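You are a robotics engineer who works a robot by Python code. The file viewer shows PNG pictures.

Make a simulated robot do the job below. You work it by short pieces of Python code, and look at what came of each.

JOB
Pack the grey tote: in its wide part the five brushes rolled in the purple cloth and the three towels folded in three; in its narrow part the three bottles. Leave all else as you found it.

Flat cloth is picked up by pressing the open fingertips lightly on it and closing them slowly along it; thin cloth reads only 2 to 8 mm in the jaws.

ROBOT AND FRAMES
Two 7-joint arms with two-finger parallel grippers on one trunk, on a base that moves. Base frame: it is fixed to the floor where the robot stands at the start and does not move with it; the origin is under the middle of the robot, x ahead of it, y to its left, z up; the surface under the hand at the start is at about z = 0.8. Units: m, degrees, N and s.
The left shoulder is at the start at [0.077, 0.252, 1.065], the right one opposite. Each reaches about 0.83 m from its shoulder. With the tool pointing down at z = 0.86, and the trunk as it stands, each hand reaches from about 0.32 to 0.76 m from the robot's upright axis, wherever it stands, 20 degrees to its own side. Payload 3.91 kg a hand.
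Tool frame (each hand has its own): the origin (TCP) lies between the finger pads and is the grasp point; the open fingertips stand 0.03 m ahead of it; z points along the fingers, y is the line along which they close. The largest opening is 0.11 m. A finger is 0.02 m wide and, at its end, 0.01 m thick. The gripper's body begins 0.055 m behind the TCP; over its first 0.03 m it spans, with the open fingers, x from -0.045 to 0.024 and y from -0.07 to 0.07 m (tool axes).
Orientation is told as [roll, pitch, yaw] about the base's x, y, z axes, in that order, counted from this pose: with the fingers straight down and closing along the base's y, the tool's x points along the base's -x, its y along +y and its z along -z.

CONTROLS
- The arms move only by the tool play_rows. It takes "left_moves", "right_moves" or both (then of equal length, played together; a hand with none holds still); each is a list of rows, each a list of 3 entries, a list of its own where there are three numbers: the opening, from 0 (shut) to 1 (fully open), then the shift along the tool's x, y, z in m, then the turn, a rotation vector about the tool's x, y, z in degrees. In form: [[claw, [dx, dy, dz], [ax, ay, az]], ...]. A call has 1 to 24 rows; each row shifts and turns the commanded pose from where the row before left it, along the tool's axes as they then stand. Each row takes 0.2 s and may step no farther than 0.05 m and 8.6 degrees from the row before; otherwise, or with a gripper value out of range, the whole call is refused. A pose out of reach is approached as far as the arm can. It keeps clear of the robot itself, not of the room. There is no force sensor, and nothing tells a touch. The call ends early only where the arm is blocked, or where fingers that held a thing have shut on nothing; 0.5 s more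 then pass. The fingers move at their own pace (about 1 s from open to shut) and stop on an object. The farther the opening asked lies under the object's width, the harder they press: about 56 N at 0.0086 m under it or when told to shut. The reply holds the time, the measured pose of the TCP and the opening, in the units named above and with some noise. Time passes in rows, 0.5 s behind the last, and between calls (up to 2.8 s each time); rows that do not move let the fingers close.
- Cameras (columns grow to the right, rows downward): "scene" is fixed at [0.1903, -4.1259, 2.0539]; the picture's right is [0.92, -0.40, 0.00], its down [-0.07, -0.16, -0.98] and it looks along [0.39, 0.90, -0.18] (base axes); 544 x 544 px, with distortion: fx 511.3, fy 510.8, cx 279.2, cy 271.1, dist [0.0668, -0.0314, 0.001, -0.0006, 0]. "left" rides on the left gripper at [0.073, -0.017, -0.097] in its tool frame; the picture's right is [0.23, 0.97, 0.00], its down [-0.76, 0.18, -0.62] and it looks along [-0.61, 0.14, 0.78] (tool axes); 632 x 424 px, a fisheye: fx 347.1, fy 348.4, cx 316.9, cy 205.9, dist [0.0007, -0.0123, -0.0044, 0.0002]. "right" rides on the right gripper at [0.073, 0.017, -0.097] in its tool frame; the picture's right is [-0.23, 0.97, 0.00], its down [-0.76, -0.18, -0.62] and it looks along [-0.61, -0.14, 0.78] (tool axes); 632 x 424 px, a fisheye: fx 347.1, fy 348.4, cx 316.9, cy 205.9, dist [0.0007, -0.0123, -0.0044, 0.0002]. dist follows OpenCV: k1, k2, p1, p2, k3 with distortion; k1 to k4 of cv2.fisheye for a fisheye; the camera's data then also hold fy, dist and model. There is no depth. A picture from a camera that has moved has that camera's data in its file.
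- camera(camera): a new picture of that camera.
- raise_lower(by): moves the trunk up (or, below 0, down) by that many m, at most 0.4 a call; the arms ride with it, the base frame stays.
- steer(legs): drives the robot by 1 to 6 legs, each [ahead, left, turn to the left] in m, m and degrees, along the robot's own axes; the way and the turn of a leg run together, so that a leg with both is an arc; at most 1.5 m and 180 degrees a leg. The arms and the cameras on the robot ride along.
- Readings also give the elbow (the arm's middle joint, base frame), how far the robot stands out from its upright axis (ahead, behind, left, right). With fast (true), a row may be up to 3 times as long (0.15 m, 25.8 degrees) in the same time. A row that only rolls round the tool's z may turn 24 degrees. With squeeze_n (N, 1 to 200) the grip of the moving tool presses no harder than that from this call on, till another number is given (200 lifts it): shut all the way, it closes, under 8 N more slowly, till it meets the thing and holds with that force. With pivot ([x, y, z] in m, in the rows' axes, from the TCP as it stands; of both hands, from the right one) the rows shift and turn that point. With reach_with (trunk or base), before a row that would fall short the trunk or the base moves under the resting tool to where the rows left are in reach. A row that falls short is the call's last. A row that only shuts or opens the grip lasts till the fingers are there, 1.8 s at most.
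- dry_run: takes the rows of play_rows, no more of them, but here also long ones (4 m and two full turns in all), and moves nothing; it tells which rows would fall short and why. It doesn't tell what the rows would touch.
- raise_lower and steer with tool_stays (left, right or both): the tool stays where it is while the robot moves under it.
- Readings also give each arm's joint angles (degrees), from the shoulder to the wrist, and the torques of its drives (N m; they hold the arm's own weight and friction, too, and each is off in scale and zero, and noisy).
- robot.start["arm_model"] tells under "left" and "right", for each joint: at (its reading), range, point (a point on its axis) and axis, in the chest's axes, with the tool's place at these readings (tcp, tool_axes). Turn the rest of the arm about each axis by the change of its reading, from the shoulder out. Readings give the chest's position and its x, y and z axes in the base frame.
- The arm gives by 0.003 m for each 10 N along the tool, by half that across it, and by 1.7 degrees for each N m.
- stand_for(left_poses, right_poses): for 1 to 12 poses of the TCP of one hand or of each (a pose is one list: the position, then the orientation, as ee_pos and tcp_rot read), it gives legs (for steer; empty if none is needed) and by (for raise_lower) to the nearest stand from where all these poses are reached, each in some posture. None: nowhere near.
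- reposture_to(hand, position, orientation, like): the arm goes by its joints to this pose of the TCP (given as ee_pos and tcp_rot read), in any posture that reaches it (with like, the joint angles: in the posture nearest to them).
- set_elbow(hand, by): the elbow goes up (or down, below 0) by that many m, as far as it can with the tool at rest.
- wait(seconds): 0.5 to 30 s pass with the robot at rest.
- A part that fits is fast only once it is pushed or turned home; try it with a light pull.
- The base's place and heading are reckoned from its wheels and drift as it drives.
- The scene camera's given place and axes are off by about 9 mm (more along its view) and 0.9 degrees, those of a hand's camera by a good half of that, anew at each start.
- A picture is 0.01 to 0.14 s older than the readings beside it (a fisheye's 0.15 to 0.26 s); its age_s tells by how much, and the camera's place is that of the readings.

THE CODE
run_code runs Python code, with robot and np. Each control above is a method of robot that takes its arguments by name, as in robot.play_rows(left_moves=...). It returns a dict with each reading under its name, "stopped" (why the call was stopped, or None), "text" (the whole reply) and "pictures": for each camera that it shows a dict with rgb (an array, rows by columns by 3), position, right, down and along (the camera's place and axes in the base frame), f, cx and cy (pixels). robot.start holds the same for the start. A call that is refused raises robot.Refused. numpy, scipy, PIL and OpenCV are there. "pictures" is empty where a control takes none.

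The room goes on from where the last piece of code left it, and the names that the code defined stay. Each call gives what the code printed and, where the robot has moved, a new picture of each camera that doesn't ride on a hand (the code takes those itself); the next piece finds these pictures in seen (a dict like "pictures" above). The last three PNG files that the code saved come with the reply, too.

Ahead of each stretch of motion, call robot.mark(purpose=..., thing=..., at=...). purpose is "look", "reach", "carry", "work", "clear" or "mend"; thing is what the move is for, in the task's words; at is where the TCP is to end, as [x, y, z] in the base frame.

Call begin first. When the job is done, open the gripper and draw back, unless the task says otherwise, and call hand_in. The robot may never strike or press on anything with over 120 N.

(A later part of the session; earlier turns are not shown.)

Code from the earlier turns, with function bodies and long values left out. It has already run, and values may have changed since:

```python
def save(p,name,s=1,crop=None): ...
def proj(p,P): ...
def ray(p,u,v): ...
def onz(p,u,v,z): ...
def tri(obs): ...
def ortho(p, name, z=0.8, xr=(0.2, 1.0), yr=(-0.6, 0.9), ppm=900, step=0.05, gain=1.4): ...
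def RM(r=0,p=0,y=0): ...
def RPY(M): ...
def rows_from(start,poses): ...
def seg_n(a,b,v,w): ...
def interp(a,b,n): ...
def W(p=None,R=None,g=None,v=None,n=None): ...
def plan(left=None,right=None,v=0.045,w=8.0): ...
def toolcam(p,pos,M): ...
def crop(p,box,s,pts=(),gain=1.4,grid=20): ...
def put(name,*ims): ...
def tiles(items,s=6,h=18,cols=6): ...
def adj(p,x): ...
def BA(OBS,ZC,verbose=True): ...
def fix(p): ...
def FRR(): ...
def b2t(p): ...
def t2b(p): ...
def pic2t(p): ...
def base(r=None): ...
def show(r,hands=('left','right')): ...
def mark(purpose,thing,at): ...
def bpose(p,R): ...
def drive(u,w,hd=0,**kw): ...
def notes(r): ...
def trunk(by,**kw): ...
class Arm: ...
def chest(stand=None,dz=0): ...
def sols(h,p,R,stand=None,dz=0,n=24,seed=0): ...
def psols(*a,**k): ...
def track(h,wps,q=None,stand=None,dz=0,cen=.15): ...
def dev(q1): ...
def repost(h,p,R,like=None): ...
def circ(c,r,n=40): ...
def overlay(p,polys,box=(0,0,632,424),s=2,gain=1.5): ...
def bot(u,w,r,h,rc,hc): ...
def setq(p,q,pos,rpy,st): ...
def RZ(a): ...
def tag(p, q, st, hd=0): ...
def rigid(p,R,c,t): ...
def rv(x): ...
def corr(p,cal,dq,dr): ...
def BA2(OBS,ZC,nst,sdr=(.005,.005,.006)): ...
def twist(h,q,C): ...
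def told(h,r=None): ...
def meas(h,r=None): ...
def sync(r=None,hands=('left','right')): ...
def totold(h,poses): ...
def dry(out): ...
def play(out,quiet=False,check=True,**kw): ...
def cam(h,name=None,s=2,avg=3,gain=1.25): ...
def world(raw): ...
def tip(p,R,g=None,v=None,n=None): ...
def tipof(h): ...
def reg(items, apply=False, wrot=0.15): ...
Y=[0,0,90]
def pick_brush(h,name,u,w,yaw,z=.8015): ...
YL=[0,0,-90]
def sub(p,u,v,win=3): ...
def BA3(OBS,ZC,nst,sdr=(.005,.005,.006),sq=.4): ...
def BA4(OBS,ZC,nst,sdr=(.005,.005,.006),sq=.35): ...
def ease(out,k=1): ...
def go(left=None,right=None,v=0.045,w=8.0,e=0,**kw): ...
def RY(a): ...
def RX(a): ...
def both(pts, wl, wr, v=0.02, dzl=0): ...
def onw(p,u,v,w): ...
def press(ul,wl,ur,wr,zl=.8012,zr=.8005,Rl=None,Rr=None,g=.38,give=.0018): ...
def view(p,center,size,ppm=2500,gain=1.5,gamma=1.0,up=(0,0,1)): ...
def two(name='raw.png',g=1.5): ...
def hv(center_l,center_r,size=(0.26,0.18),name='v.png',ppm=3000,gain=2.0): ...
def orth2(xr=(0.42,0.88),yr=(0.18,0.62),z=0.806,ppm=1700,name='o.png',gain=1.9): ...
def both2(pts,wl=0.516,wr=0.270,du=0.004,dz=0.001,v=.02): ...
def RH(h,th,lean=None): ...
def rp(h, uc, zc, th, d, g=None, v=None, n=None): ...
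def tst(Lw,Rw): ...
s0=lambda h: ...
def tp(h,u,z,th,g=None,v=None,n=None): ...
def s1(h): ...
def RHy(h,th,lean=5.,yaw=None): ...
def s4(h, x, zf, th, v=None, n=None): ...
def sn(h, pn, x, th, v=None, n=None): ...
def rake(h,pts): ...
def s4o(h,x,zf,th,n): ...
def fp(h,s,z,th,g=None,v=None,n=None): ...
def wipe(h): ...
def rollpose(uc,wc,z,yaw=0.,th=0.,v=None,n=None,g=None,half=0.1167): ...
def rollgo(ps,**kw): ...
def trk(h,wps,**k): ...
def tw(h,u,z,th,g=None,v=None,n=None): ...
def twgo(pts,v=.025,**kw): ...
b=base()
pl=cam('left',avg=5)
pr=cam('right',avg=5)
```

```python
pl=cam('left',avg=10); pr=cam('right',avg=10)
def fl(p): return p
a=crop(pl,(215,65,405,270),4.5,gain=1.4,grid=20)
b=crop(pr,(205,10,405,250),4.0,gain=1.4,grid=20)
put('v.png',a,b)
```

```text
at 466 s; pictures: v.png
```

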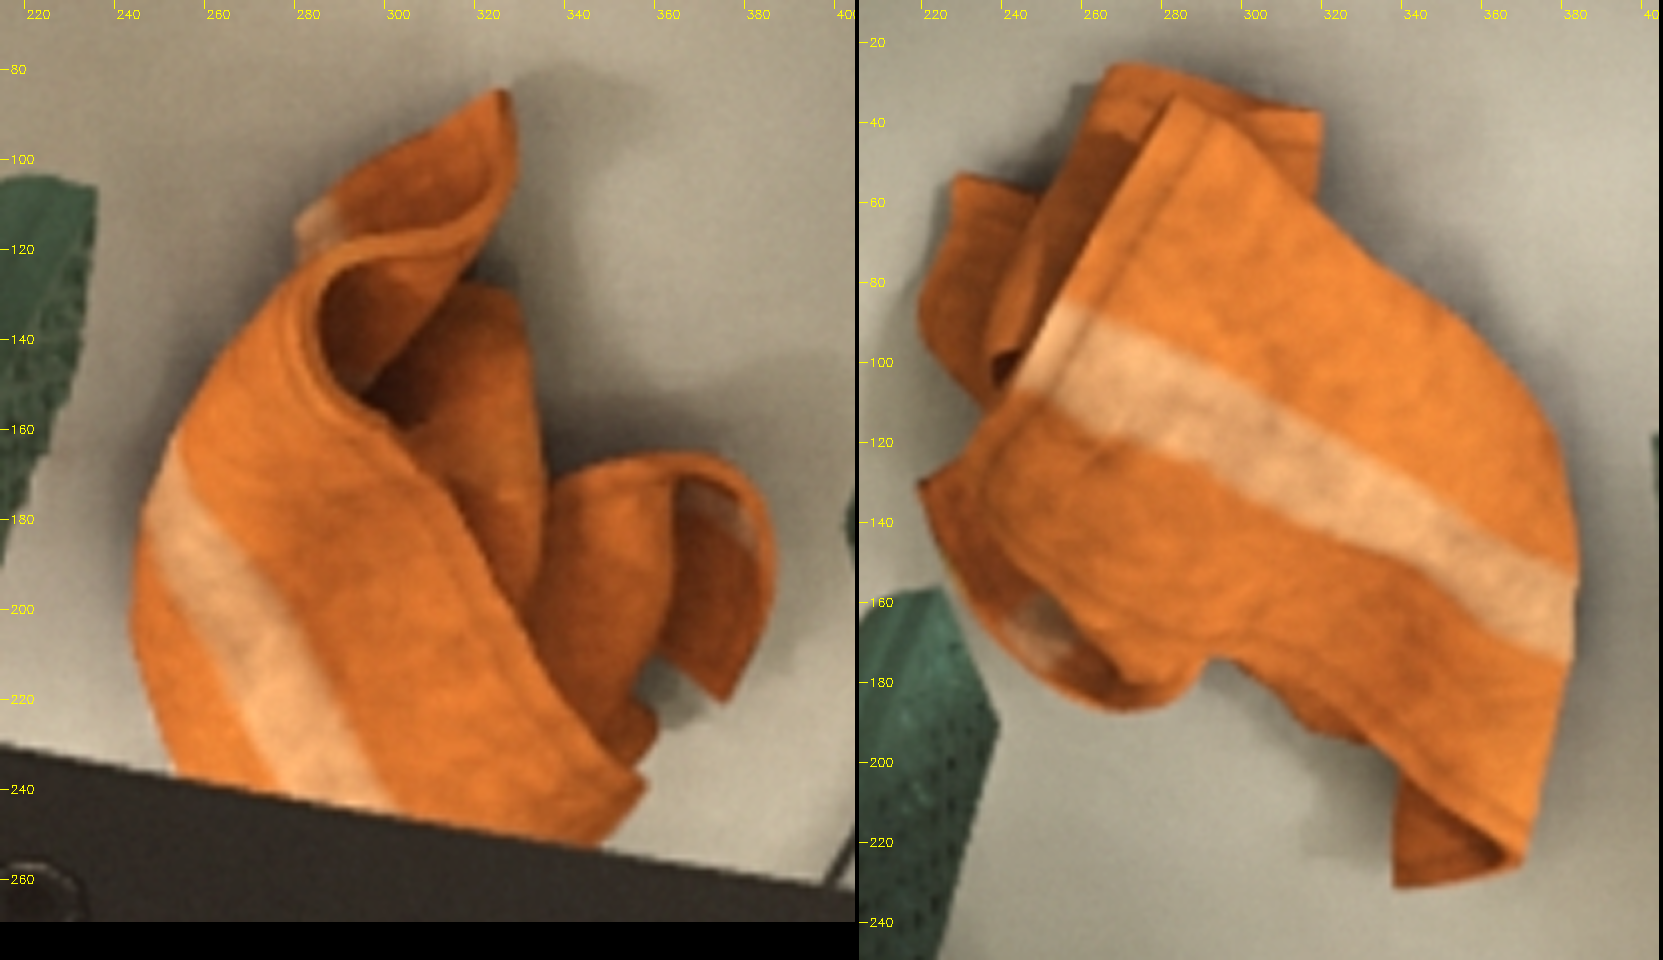

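```python
print('P',tri([(pl,326,85),(pr,338,230.5)]))
for q in [(228,133),(230,128),(226,136),(231,139)]: print('Q',q,tri([(pl,358,239),(pr,*q)]))
print('other corner',tri([(pl,375.5,220),(pr,219.5,131)]))
print('stripe start',tri([(pl,247,178),(pr,382,165)]))
# match points of the edge by epipolar search
eL=[(358,239),(346,228),(337,213),(329,198),(320,182),(311,169),(300,160),(290,153),(284,140),(286,128),(296,121),(312,118),(325,110),(329,98),(326,85)]
eR=np.array([(228,135),(240,150),(255,165),(275,176),(294,174),(310,180),(330,194),(345,208),(360,220),(369,225),(360,229),(348,231),(338,230.5)],float)
t=np.linspace(0,len(eR)-1,300);eRi=np.c_[np.interp(t,np.arange(len(eR)),eR[:,0]),np.interp(t,np.arange(len(eR)),eR[:,1])]
for a in eL:
    res=[(np.abs(tri([(pl,*a),(pr,*q)])[1]).sum(),tuple(q.round(0)),tri([(pl,*a),(pr,*q)])[0]) for q in eRi]
    res=[x for x in res if 0.8<x[2][2]<0.9]
    m=min(res,key=lambda x:x[0]);print(a,round(m[0],1),m[1],m[2])
print(pl['position'],pr['position'])
```

```text
P (array([0.8807, 0.6324, 0.8143]), [array([3.8, 1. ]), array([ 2.9, -0.7])])
Q (228, 133) (array([0.9523, 0.4682, 0.8598]), [array([1.1, 0.5]), array([ 1.4, -0.6])])
Q (230, 128) (array([0.9531, 0.4654, 0.8561]), [array([-0.2, -0.1]), array([-0.3,  0.1])])
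Q (226, 136) (array([0.9523, 0.4697, 0.8621]), [array([2.2, 1. ]), array([ 2.8, -1.1])])
Q (231, 139) (array([0.9484, 0.4729, 0.864 ]), [array([0.9, 0.4]), array([ 1.1, -0.5])])
other corner (array([0.9832, 0.4773, 0.8361]), [array([-0.1, -0.1]), array([-0.1,  0. ])])
stripe start (array([0.8164, 0.5293, 0.826 ]), [array([1.6, 0.2]), array([ 1.7, -0.3])])
(358, 239) 0.0 (np.float64(236.0), np.float64(145.0)) [0.9438 0.4776 0.8678]
(346, 228) 0.3 (np.float64(265.0), np.float64(170.0)) [0.9168 0.5028 0.8747]
(337, 213) 0.3 (np.float64(283.0), np.float64(175.0)) [0.9058 0.5154 0.8647]
(329, 198) 0.0 (np.float64(297.0), np.float64(175.0)) [0.8986 0.5246 0.8513]
(320, 182) 0.0 (np.float64(314.0), np.float64(182.0)) [0.8867 0.5393 0.8435]
(311, 169) 0.0 (np.float64(329.0), np.float64(193.0)) [0.8735 0.5538 0.8419]
(300, 160) 0.2 (np.float64(345.0), np.float64(208.0)) [0.8565 0.5679 0.8484]
(290, 153) 0.1 (np.float64(360.0), np.float64(229.0)) [0.8399 0.5831 0.8618]
(284, 140) 0.0 (np.float64(366.0), np.float64(224.0)) [0.8366 0.588  0.8481]
(286, 128) 0.0 (np.float64(367.0), np.float64(224.0)) [0.8388 0.5959 0.8399]
(296, 121) 0.1 (np.float64(359.0), np.float64(219.0)) [0.8505 0.5988 0.8296]
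(312, 118) 0.0 (np.float64(343.0), np.float64(206.0)) [0.8726 0.5956 0.8125]
(325, 110) 0.0 (np.float64(340.0), np.float64(231.0)) [0.874  0.6149 0.8336]
(329, 98) 0.0 (np.float64(339.0), np.float64(231.0)) [0.8788 0.6238 0.8245]
(326, 85) 0.2 (np.float64(344.0), np.float64(231.0)) [0.8762 0.6331 0.815 ]
[0.7445 0.7324 1.1081] [0.7565 0.3444 1.1075]
at 466 s; pictures: none, as the robot has not moved
```

```python
mark('reach','orange towel',[0.866,0.62,0.836])
RP=RY(-6)@RM(0,0,-118)
r=go(left=[tip([0.862,0.625,0.885],RP,0.05/0.11,v=.035)],e=2)
pl2=cam('left',avg=8)
print(proj(pl2,np.array([[0.878,0.633,0.815],[0.953,0.466,0.857]])))
put('v.png',crop(pl2,(200,40,440,260),4.0,gain=1.4,grid=20),ortho(pl2,None,0.82,(0.80,0.93),(0.55,0.68),5500,0.01,1.4))
```

```text
t 467.6 stopped: None base [ 0.1921  0.5239 -0.0204] chest [0.2515 0.5262 1.0749] trunk [-0.328, 0.187]
  left [0.8592 0.6236 0.9145] [   5.1    2.8 -118.1] w 0.051 meas-cmd mm [ 0.4 -1.4 -0.4] J [132.9, 11.3, -104.3, 56.6, 101.6, -81.7, -74.2] elb [0.6  0.81 1.12]
[[333.1958  70.9313]
 [477.7471 271.9083]]
at 468 s; pictures: scene, v.png
```

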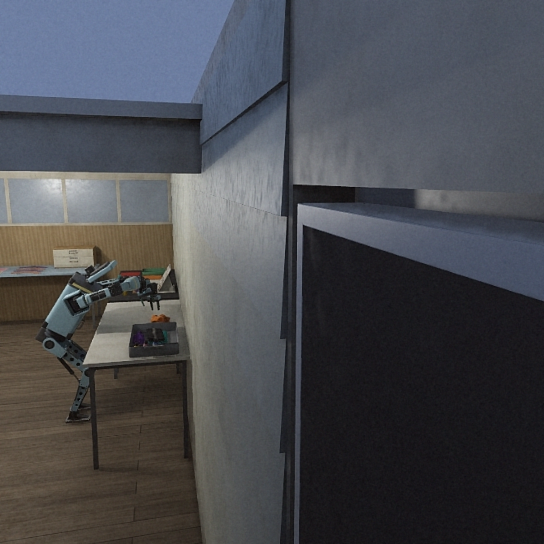

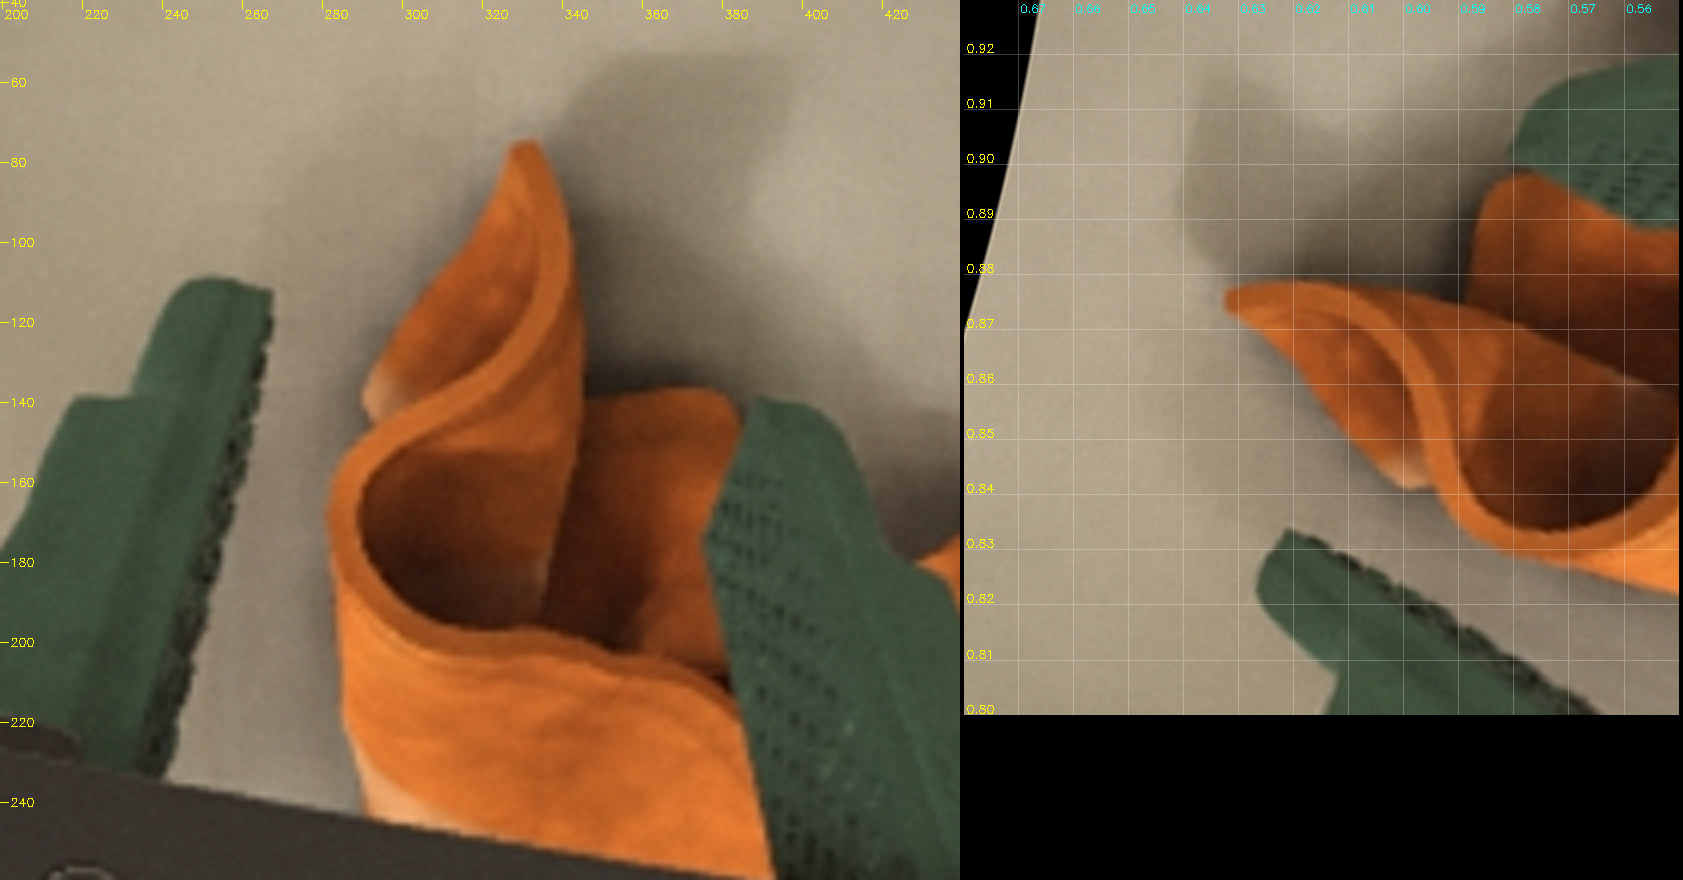

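```python
pl=cam('left',avg=3); pr=cam('right',avg=3)
print(meas('left'), meas('right'))
```

```text
(array([0.8592, 0.6236, 0.9145]), array([[ 0.47  ,  0.8768,  0.1014],
       [ 0.8814, -0.4725,  0.0007],
       [ 0.0485,  0.089 , -0.9948]])) (array([0.801 , 0.4149, 1.0185]), array([[ 0.0266, -0.95  ,  0.3111],
       [-0.9996, -0.0255,  0.0075],
       [ 0.0008, -0.3112, -0.9503]]))
at 468 s; pictures: none, as the robot has not moved
```

```python
two('raw.png')
put('v.png',view(pl,(0.865,0.61,0.82),(0.2,0.15),3500,1.8),view(pr,(0.89,0.53,0.83),(0.36,0.26),2000,1.8))
orth2((0.76,1.04),(0.36,0.70),0.81,2000)
print(pl['position'],pr['position'])
```

```text
[0.8636 0.6917 1.0156] [0.7567 0.3431 1.1072]
at 468 s; pictures: raw.png, v.png, o.png
```

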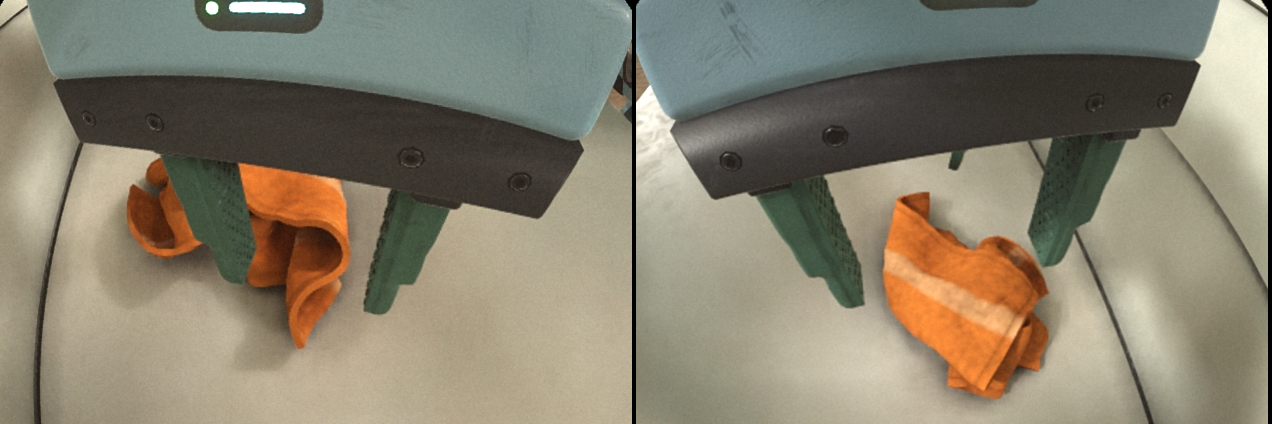

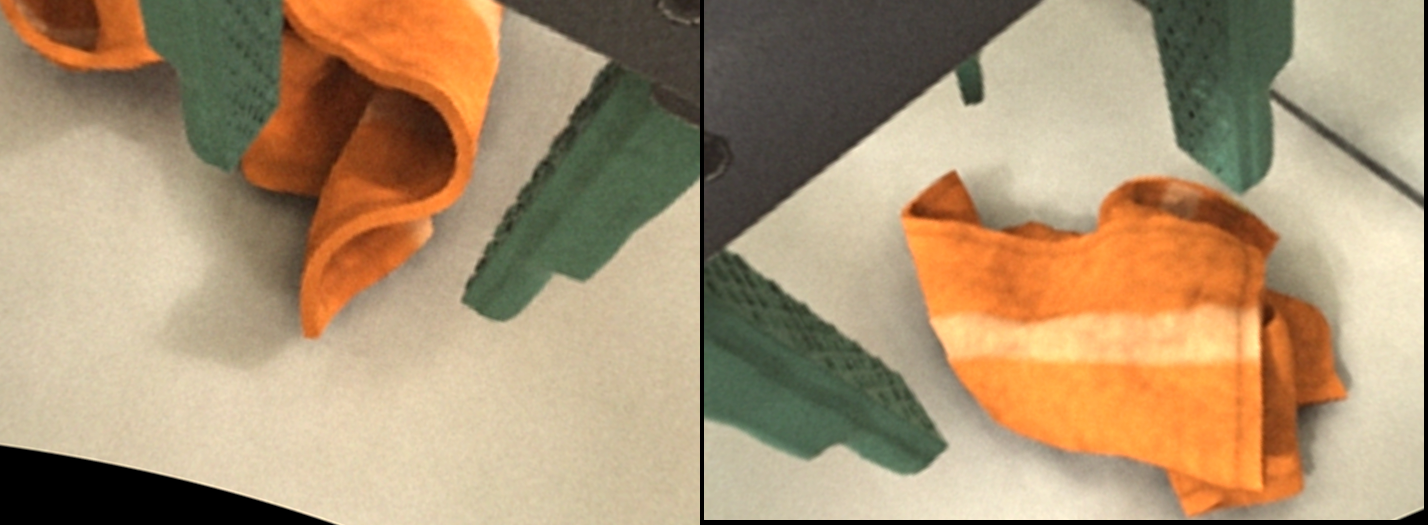

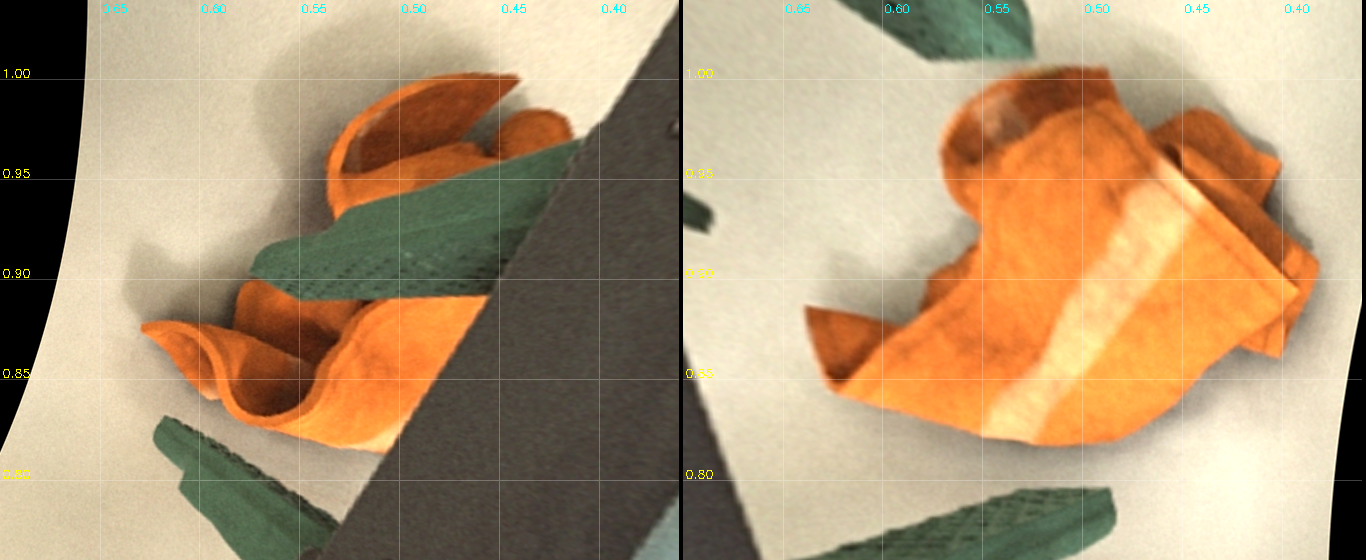

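```python
RP2=RHy('left',-12,30,-12)
print(RP2.round(3))
P0=np.array([0.868,0.614,0.8125])
wps=[tip(P0-0.04*RP2[:,2],RP2,0.042/0.11),tip(P0,RP2),tip([0.84,0.62,0.90],RHy('left',-18,25,-8)),tip([0.76,0.63,1.05],RHy('left',-35,15,0)),tip([0.72,0.64,1.20],RHy('left',-55,10,0))]
print(trk('left',wps))
```

```text
[[ 0.282  0.957  0.072]
 [ 0.825 -0.203 -0.527]
 [-0.489  0.208 -0.847]]
   [0.86 0.65 0.87] [  14.  -29. -109.] min margin 34 err 0.000 [112.  26. -76.  61. 102. -73. -74.] [0.58 0.9  1.02]
   [0.87 0.63 0.84] [  14.  -29. -109.] min margin 44 err 0.000 [109.  22. -75.  58.  99. -71. -75.] [0.58 0.88 1.  ]
   [0.83 0.63 0.93] [  20.  -24. -106.] min margin 43 err 0.000 [115.  31. -74.  81.  91. -72. -55.] [0.57 0.93 1.04]
   [0.74 0.64 1.07] [ 36. -12. -99.] min margin 31 err 0.000 [131.  38. -72. 111.  77. -84. -21.] [0.54 0.96 1.12]
   [0.7  0.65 1.22] [ 55.  -6. -98.] min margin 21 err 0.000 [146.  37. -66. 116.  72. -94. -18.] [0.52 0.96 1.19]
[145.8962  36.8692 -66.4098 116.0838  72.1615 -94.1355 -17.8801]
at 468 s; pictures: none, as the robot has not moved
```

```python
mark('reach','orange towel',P0-0.03*RP2[:,2])
go(left=[tip(P0-0.035*RP2[:,2],RP2,0.044/0.11,v=.03)],e=2)
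pl=cam('left');
im=view(pl,(0.868,0.612,0.82),(0.16,0.12),4500,1.8)
pts=[proj(pl,P0+s*0.022*RP2[:,1]+t*0.01*RP2[:,0]) for s in(-1,0,1) for t in(-1,1)]
put('v.png',im,crop(pl,(200,40,460,260),2.5,pts))
print(tipof('left'))
```

```text
t 469.0 stopped: None base [ 0.1921  0.5239 -0.0204] chest [0.2514 0.5262 1.0748] trunk [-0.328, 0.187]
  left [0.8637 0.6472 0.8682] [  14.   -29.4 -108.9] w 0.0449 meas-cmd mm [ 0.4 -1.   0.7] J [119.6, 26.5, -91.8, 61.2, 115.0, -65.4, -76.6] elb [0.58 0.9  1.05]
[0.866  0.6314 0.8429]
at 469 s; pictures: scene, v.png
```

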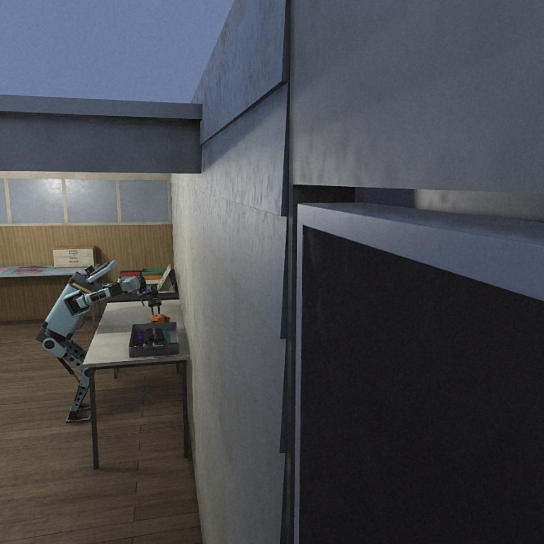

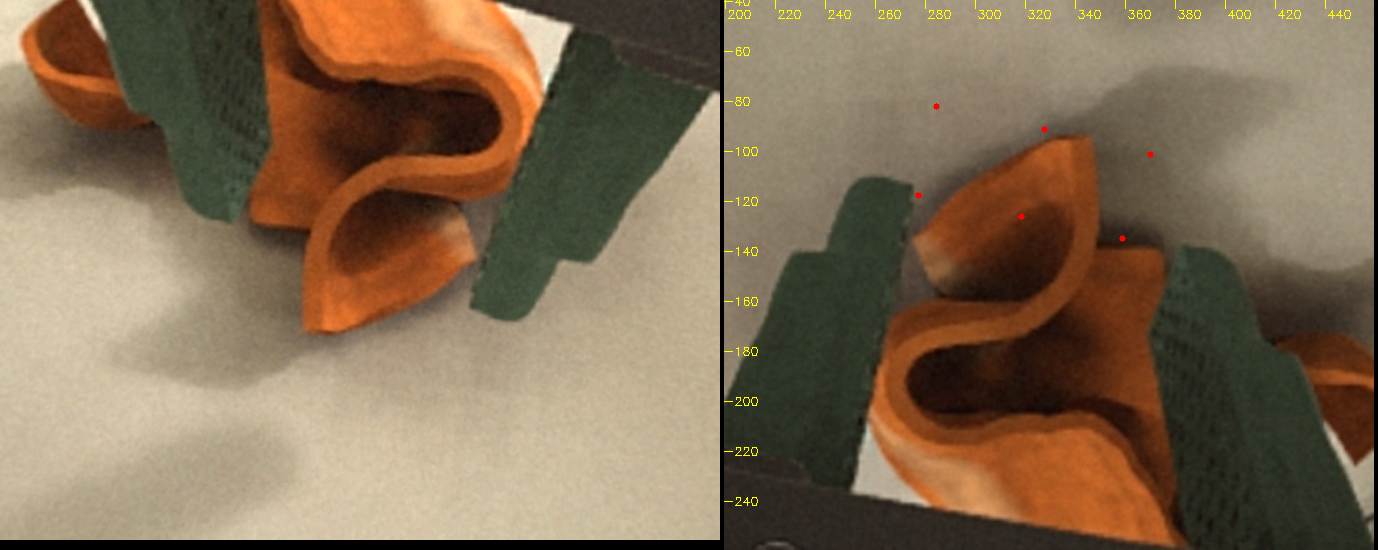

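```python
pl3=pl
P1=P0+0.002*RP2[:,1]+np.array([0,0,0.0000])
go(left=[tip(P1,RP2,0.042/0.11,v=.018)],e=1)
r=go(left=[tip(P1+[0.003,0,0.0005],RP2,0,n=8)],squeeze_n=25)
pl=cam('left');pr=cam('right')
put('v.png',view(pl,(0.868,0.612,0.82),(0.16,0.12),4500,1.8),view(pr,(0.87,0.6,0.83),(0.2,0.15),3500,1.8))
```

```text
t 469.9 stopped: None base [ 0.192   0.524  -0.0204] chest [0.2507 0.5269 1.0749] trunk [-0.328, 0.187]
  left [0.867  0.6298 0.8415] [  13.9  -29.4 -108.9] w 0.0419 meas-cmd mm [-0.8  0.4  3.2] J [116.8, 23.1, -91.5, 57.8, 113.7, -63.7, -77.5] elb [0.59 0.88 1.03]
t 474.3 stopped: None base [ 0.1921  0.5239 -0.0204] chest [0.2514 0.5262 1.0747] trunk [-0.328, 0.187]
  left [0.8711 0.6283 0.8389] [  13.9  -29.3 -108.7] w 0.0029 meas-cmd mm [ 0.3 -1.1  0. ] J [116.5, 22.2, -91.2, 56.1, 113.6, -64.0, -78.2] elb [0.59 0.88 1.03]
at 474 s; pictures: scene, v.png
```

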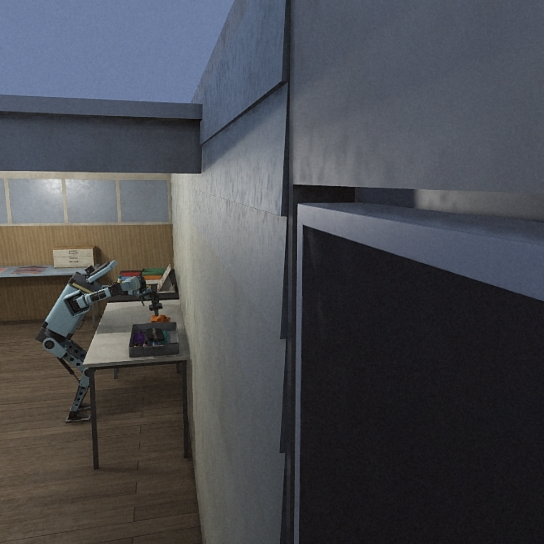

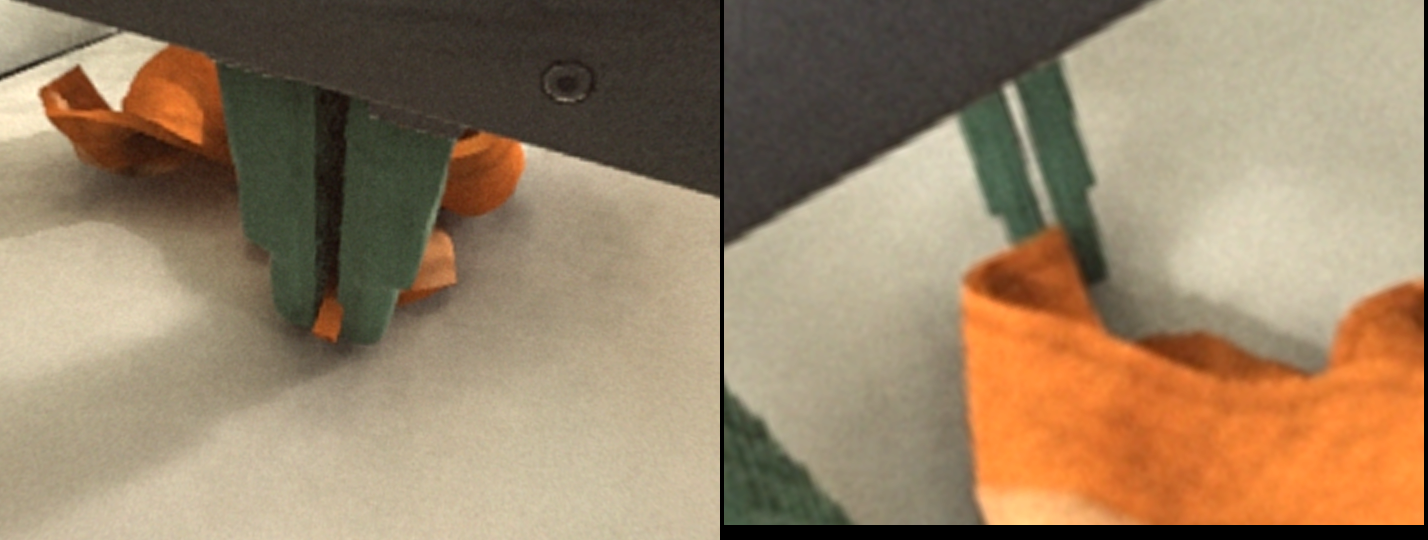

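```python
L=[tip([0.85,0.62,0.88],RHy('left',-16,27,-9),v=.025),tip([0.77,0.63,1.04],RHy('left',-35,15,0),v=.04),tip([0.72,0.64,1.19],RHy('left',-52,10,0),v=.04)]
Rr=[tip([0.79,0.40,0.995],RHy('right',-18,8,0)),tip([0.74,0.375,1.01],RHy('right',-19,26,0)),tip([0.71,0.38,1.02],RHy('right',-20,40,0),0.06/0.11)]
trk('right',Rr)
mark('work','orange towel',L[-1]['p'])
go(left=L,right=Rr,e=2)
pl=cam('left');pr=cam('right');two()
```

```text
[0.78 0.4  1.02] [-18.  -8.  92.] min margin 29 err 0.000 [141.  33. -92.  93.  94. -81. -30.] [0.55 0.12 1.16]
   [0.73 0.36 1.04] [-21. -24.  99.] min margin 33 err 0.000 [129.  49. -75. 107.  98. -76. -34.] [0.5  0.04 1.1 ]
   [0.7  0.36 1.04] [-25. -37. 106.] min margin 31 err 0.000 [119.  56. -66. 113. 105. -67. -40.] [0.48 0.01 1.07]
Traceback (most recent call last):
  File "code159", line 5, in <module>
    go(left=L,right=Rr,e=2)
    ~~^^^^^^^^^^^^^^^^^^^^^
  File "code40", line 45, in go
    return play(o,**kw)
  File "code19", line 37, in play
    if 'every row is in reach' not in r['text']: raise RuntimeError('not played: '+r['text'])
                                                 ^^^^^^^^^^^^^^^^^^^^^^^^^^^^^^^^^^^^^^^^^^^^
RuntimeError: not played: left hand would fall short: row 11, 12, 13 (row 11: the arm would meet the robot's body; short by 0.005 m and 1.0 degrees; the last pose is in reach with the trunk moved by 0.05 m; with reach_with the robot looks for a place from which the rows are in reach)
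at 474 s; pictures: scene
```

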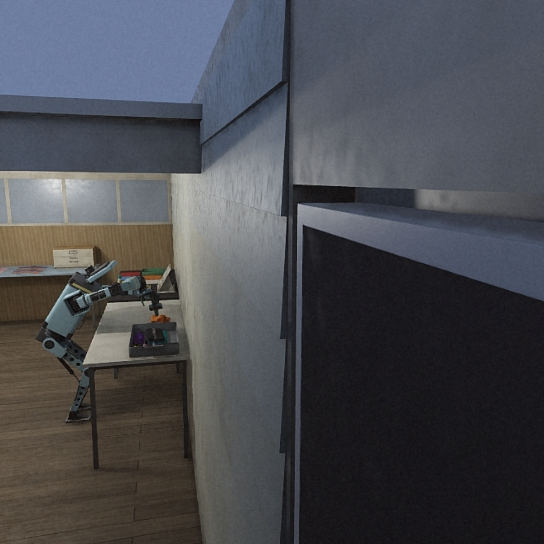

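```python
for (u,w,z,th,ln) in [(0.80,0.64,1.19,-52,10),(0.84,0.64,1.19,-50,10),(0.78,0.66,1.19,-60,20),(0.82,0.64,1.27,-70,10),(0.86,0.64,1.27,-65,10),(0.80,0.64,1.27,-70,25)]:
    L=[tip([0.86,0.62,0.88],RHy('left',-16,27,-9),v=.025),tip([0.83,0.63,1.04],RHy('left',-35,20,0),v=.04),tip([u,w,z],RHy('left',th,ln,0),v=.04)]
    print((u,w,z,th,ln)); dry(plan(left=L))
```

```text
(0.8, 0.64, 1.19, -52, 10)
DRY 12 rows: every row is in reach
(0.84, 0.64, 1.19, -50, 10)
DRY 12 rows: every row is in reach
(0.78, 0.66, 1.19, -60, 20)
DRY 12 rows: every row is in reach
(0.82, 0.64, 1.27, -70, 10)
DRY 14 rows: every row is in reach
(0.86, 0.64, 1.27, -65, 10)
DRY 14 rows: every row is in reach
(0.8, 0.64, 1.27, -70, 25)
DRY 14 rows: every row is in reach
at 474 s; pictures: scene
```

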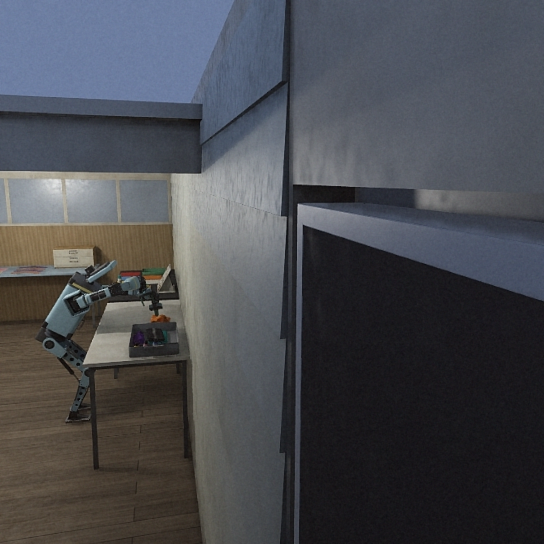

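```python
L=[tip([0.86,0.62,0.88],RHy('left',-16,27,-9),v=.025),tip([0.83,0.63,1.04],RHy('left',-35,20,0),v=.04),tip([0.81,0.64,1.19],RHy('left',-52,12,0),v=.04)]
Rr=[tip([0.805,0.405,0.995],RHy('right',-18,8,0)),tip([0.79,0.385,1.01],RHy('right',-19,26,0)),tip([0.78,0.385,1.02],RHy('right',-20,40,0),0.06/0.11)]
mark('work','orange towel',L[-1]['p'])
go(left=L,right=Rr,e=2)
pl=cam('left');pr=cam('right');two()
```

```text
t 477.4 stopped: None base [ 0.1921  0.5239 -0.0204] chest [0.2515 0.5262 1.0752] trunk [-0.328, 0.187]
  left [0.7876 0.6453 1.2087] [ 52.5  -7.4 -99.6] w 0.0029 meas-cmd mm [ 0.7 -1.   0.6] J [154.1, 35.4, -86.2, 98.8, 78.5, -74.3, -27.4] elb [0.51 0.95 1.22]
  right [0.7724 0.3643 1.0412] [-25.3 -37.3 105.9] w 0.0609 meas-cmd mm [ 0.3 -1.4 -0.4] J [131.5, 49.4, -83.3, 96.6, 113.7, -60.3, -51.2] elb [0.5  0.04 1.11]
at 480 s; pictures: scene, raw.png
```

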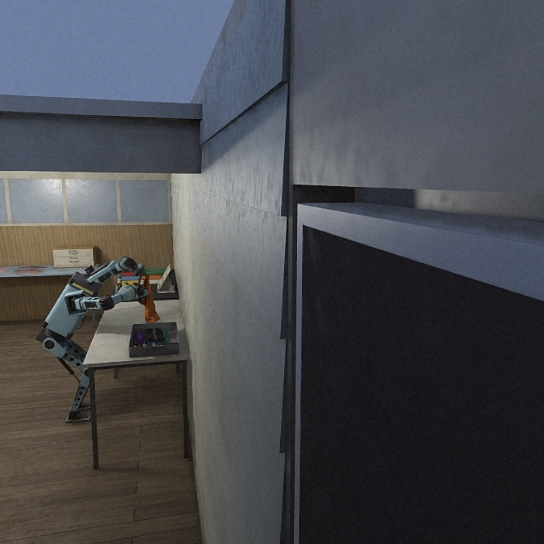

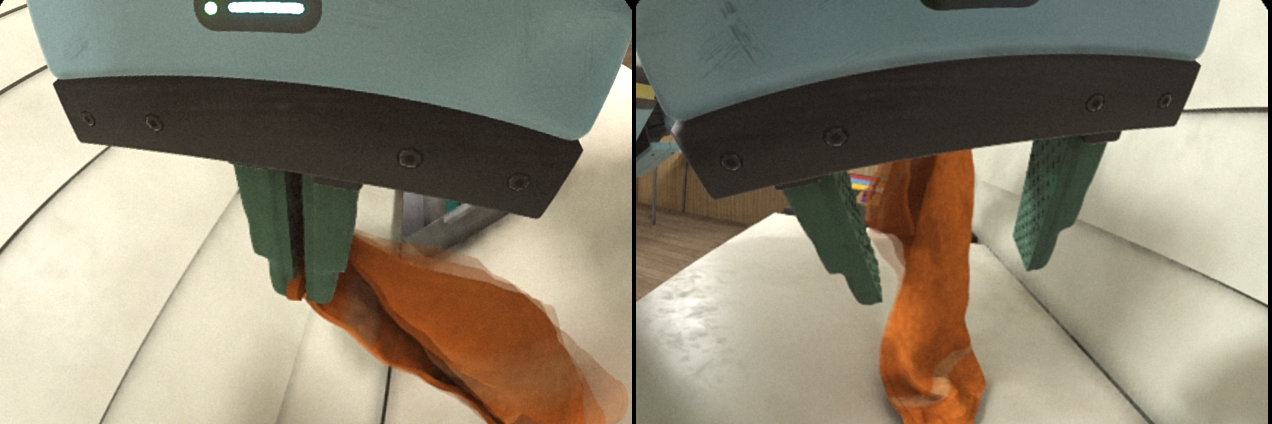

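```python
pl=cam('left');pr=cam('right');ps=cam('scene')
put('v.png',view(pl,(0.81,0.6,1.0),(0.36,0.36),1900,1.6,up=(1,0,0)),view(pr,(0.81,0.6,0.95),(0.36,0.40),1900,1.7))
put('s.png',crop(ps,(115,250,195,335),9,gain=1.8))
two()
```

```text
at 481 s; pictures: v.png, s.png, raw.png
```

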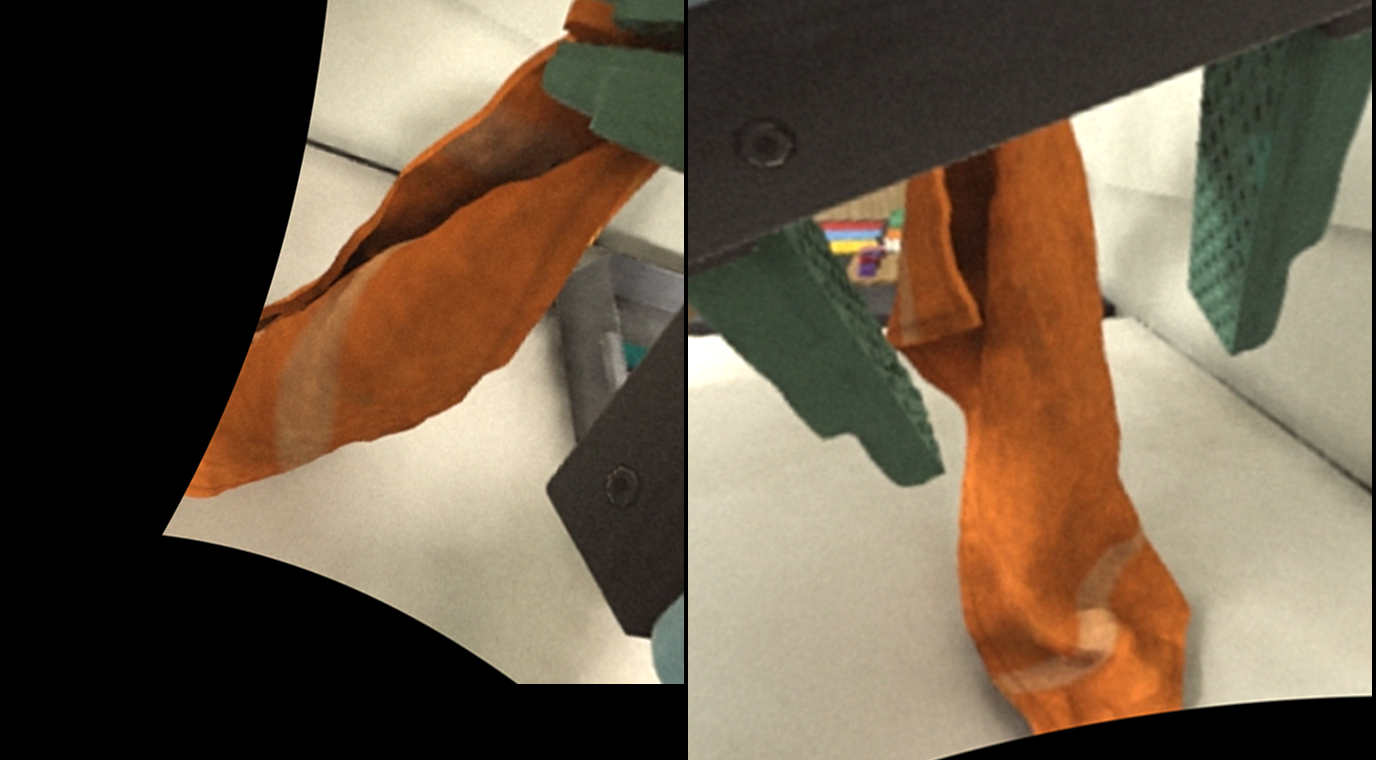

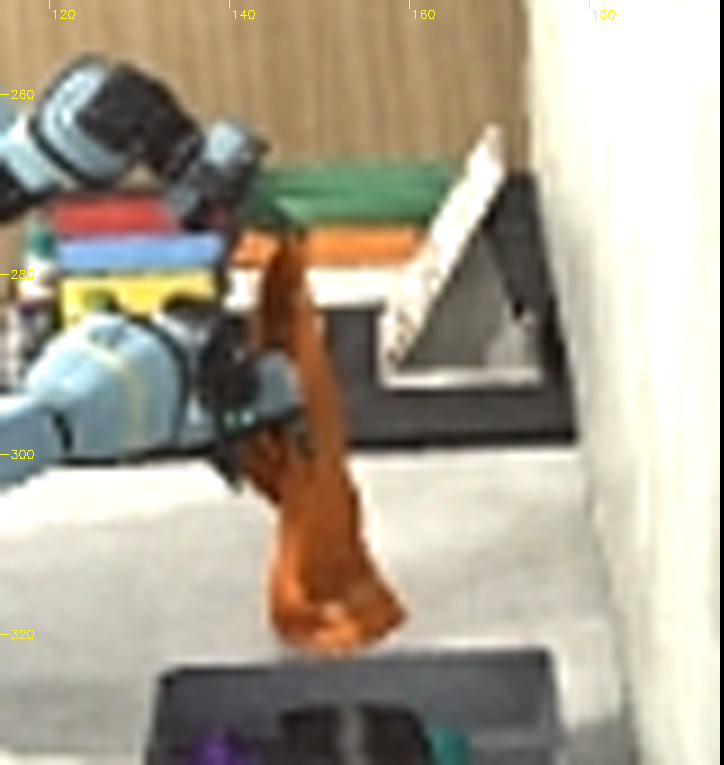

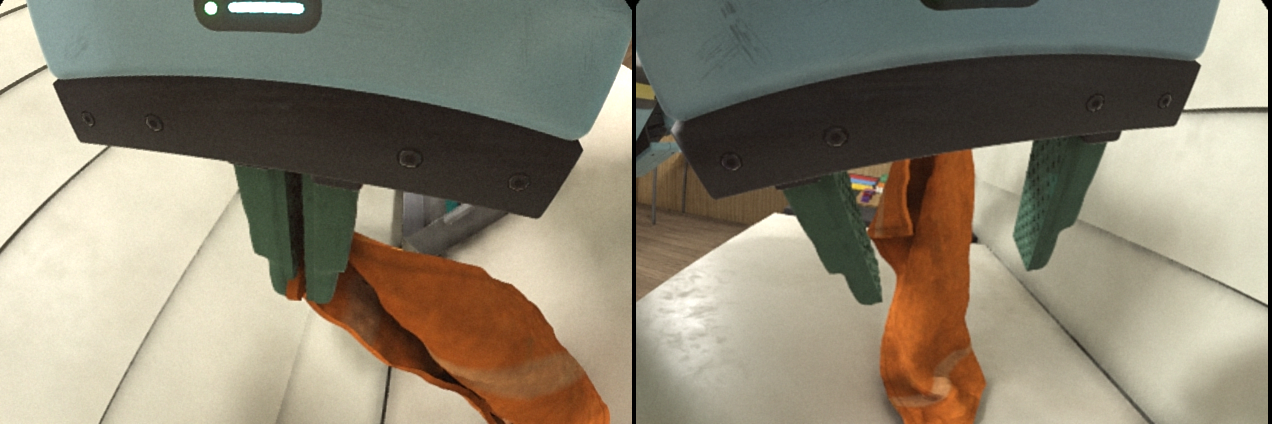

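```python
pl=cam('left');pr=cam('right')
put('c.png',crop(pl,(0,0,200,200),3.6,gain=1.8),crop(pr,(320,130,420,280),5,gain=2.2))
```

```text
at 481 s; pictures: c.png
```

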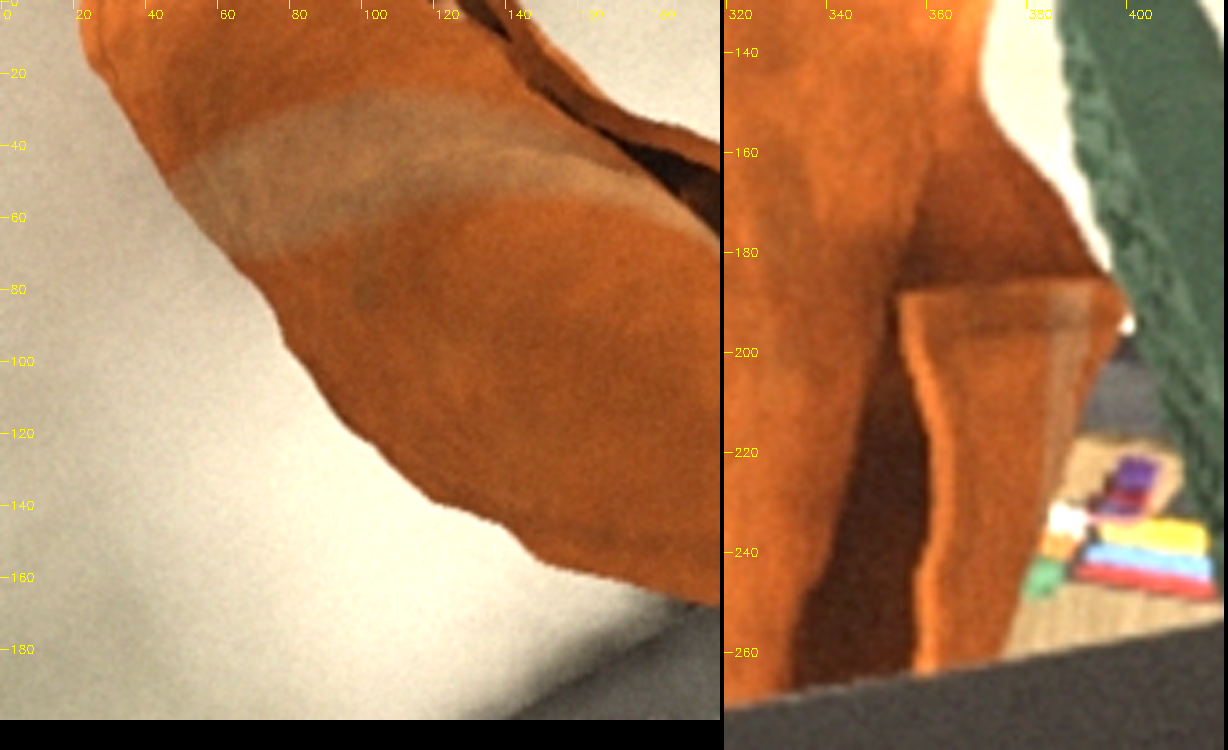

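```python
print(tri([(pl,55,60),(pr,388,186)]))
for q in [(79,95),(97,118),(120,138),(150,156),(67,73)]:
    print(q,tri([(pl,*q),(pr,354,188)]))
pts=[]
for uv in [(354,188),(361,215),(358,250),(388,186)]:
    r_=ray(pr,*uv);o=np.array(pr['position'])
    for w_ in np.arange(0.54,0.74,0.01):
        pts.append(proj(pl,o+r_*(w_-o[1])/r_[1]))
put('c.png',crop(pl,(0,0,360,220),3.2,pts,gain=1.8))
print(pl['position'],pr['position'],tipof('left'))
```

```text
(array([0.7507, 0.6079, 0.9709]), [array([-0.1,  0.1]), array([-0.,  0.])])
(79, 95) (array([0.7727, 0.5729, 0.9848]), [array([10.9, -3. ]), array([10.3, -0.6])])
(97, 118) (array([0.7762, 0.5486, 0.9918]), [array([ 3.9, -1. ]), array([ 4.1, -0.4])])
(120, 138) (array([0.7821, 0.525 , 0.9999]), [array([-5.4,  1.3]), array([-6.2,  1. ])])
(150, 156) (array([0.7911, 0.5022, 1.0108]), [array([-18.2,   3.6]), array([-22.8,   5.9])])
(67, 73) (array([0.7713, 0.5939, 0.9794]), [array([15.5, -4.2]), array([13.4, -0.5])])
[0.71   0.7317 1.2452] [0.7464 0.2469 1.064 ] [0.8106 0.639  1.1906]
at 481 s; pictures: c.png
```

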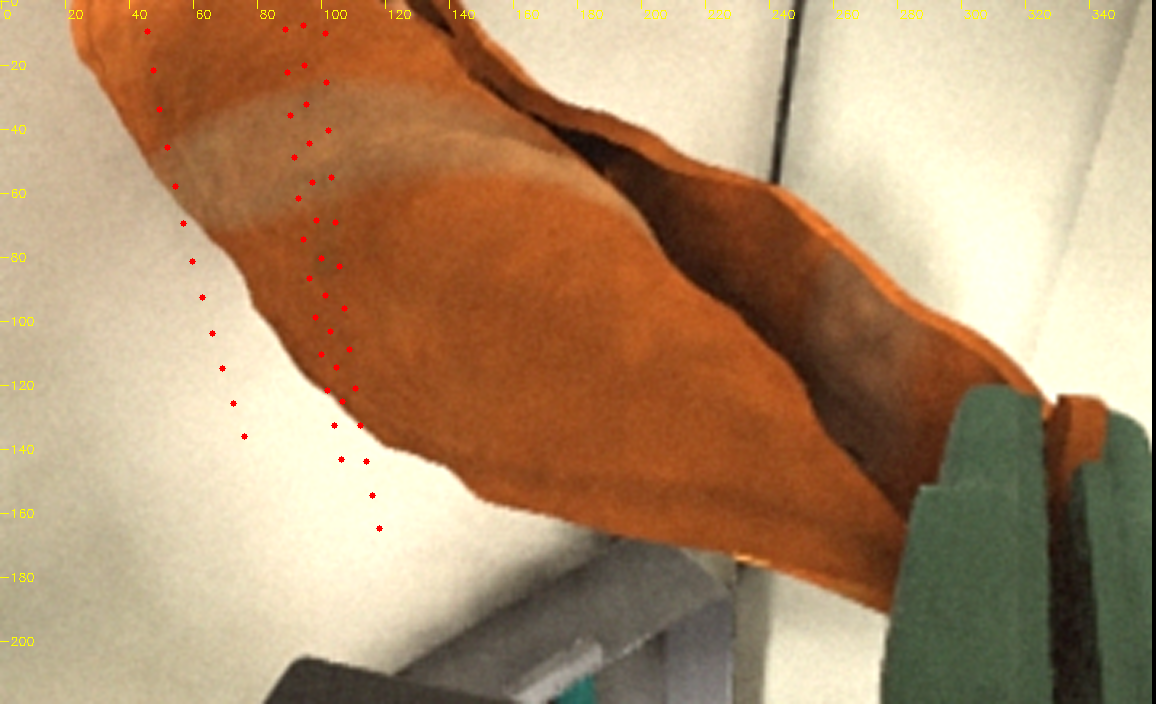

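```python
RQ=RHy('right',0,62,8)
Q0=np.array([0.768,0.562,1.003])
print(RQ.round(2))
Rr=[tip(Q0-0.075*RQ[:,2],RQ,0.045/0.11),tip(Q0,RQ),tip([0.78,0.50,1.06],RHy('right',-20,45,4)),tip([0.80,0.43,1.16],RHy('right',-45,25,0)),tip([0.83,0.405,1.26],RHy('right',-66,10,0))]
trk('right',Rr);dry(plan(right=Rr))
```

```text
[[ 0.07 -0.99 -0.12]
 [-0.46 -0.14  0.87]
 [-0.88  0.   -0.47]]
   [0.78 0.47 1.05] [  0. -62.  98.] min margin 40 err 0.000 [113.  29. -59.  76. 124. -75. -53.] [0.57 0.14 1.03]
   [0.77 0.54 1.02] [  0. -62.  98.] min margin 42 err 0.000 [107.  21. -57.  77. 115. -70. -49.] [0.58 0.18 1.  ]
   [0.77 0.48 1.08] [-27. -42. 113.] min margin 41 err 0.000 [117.  29. -57.  90.  98. -74. -43.] [0.57 0.13 1.05]
   [0.78 0.42 1.18] [-48. -17. 108.] min margin 35 err 0.000 [132.  35. -61.  99.  77. -80. -36.] [0.55 0.11 1.13]
   [0.8  0.4  1.27] [-66.  -4.  99.] min margin 30 err 0.000 [140.  30. -63.  97.  56. -84. -35.] [0.55 0.13 1.17]
DRY 19 rows: every row is in reach
at 481 s; pictures: scene
```

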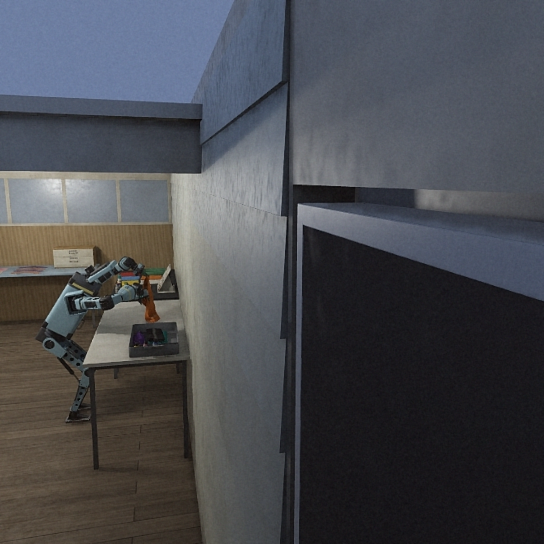

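```python
pr_a=pr;pl_a=pl
mark('reach','orange towel',Q0-0.03*RQ[:,2])
go(right=[tip(Q0-0.07*RQ[:,2],RQ,0.042/0.11,v=.035)],e=2)
pl=cam('left');pr=cam('right');two()
put('c.png',crop(pl,(0,0,300,260),2.6,gain=1.8),crop(pr,(250,40,420,290),3,gain=2.2))
```

```text
t 482.5 stopped: None base [ 0.192   0.5239 -0.0204] chest [0.2514 0.5261 1.0746] trunk [-0.328, 0.187]
  right [0.7801 0.4731 1.0494] [  0.4 -62.1  97.7] w 0.0428 meas-cmd mm [-0.2 -1.5 -0.5] J [122.1, 31.5, -76.2, 75.4, 138.9, -66.1, -59.7] elb [0.57 0.12 1.07]
at 484 s; pictures: scene, raw.png, c.png
```

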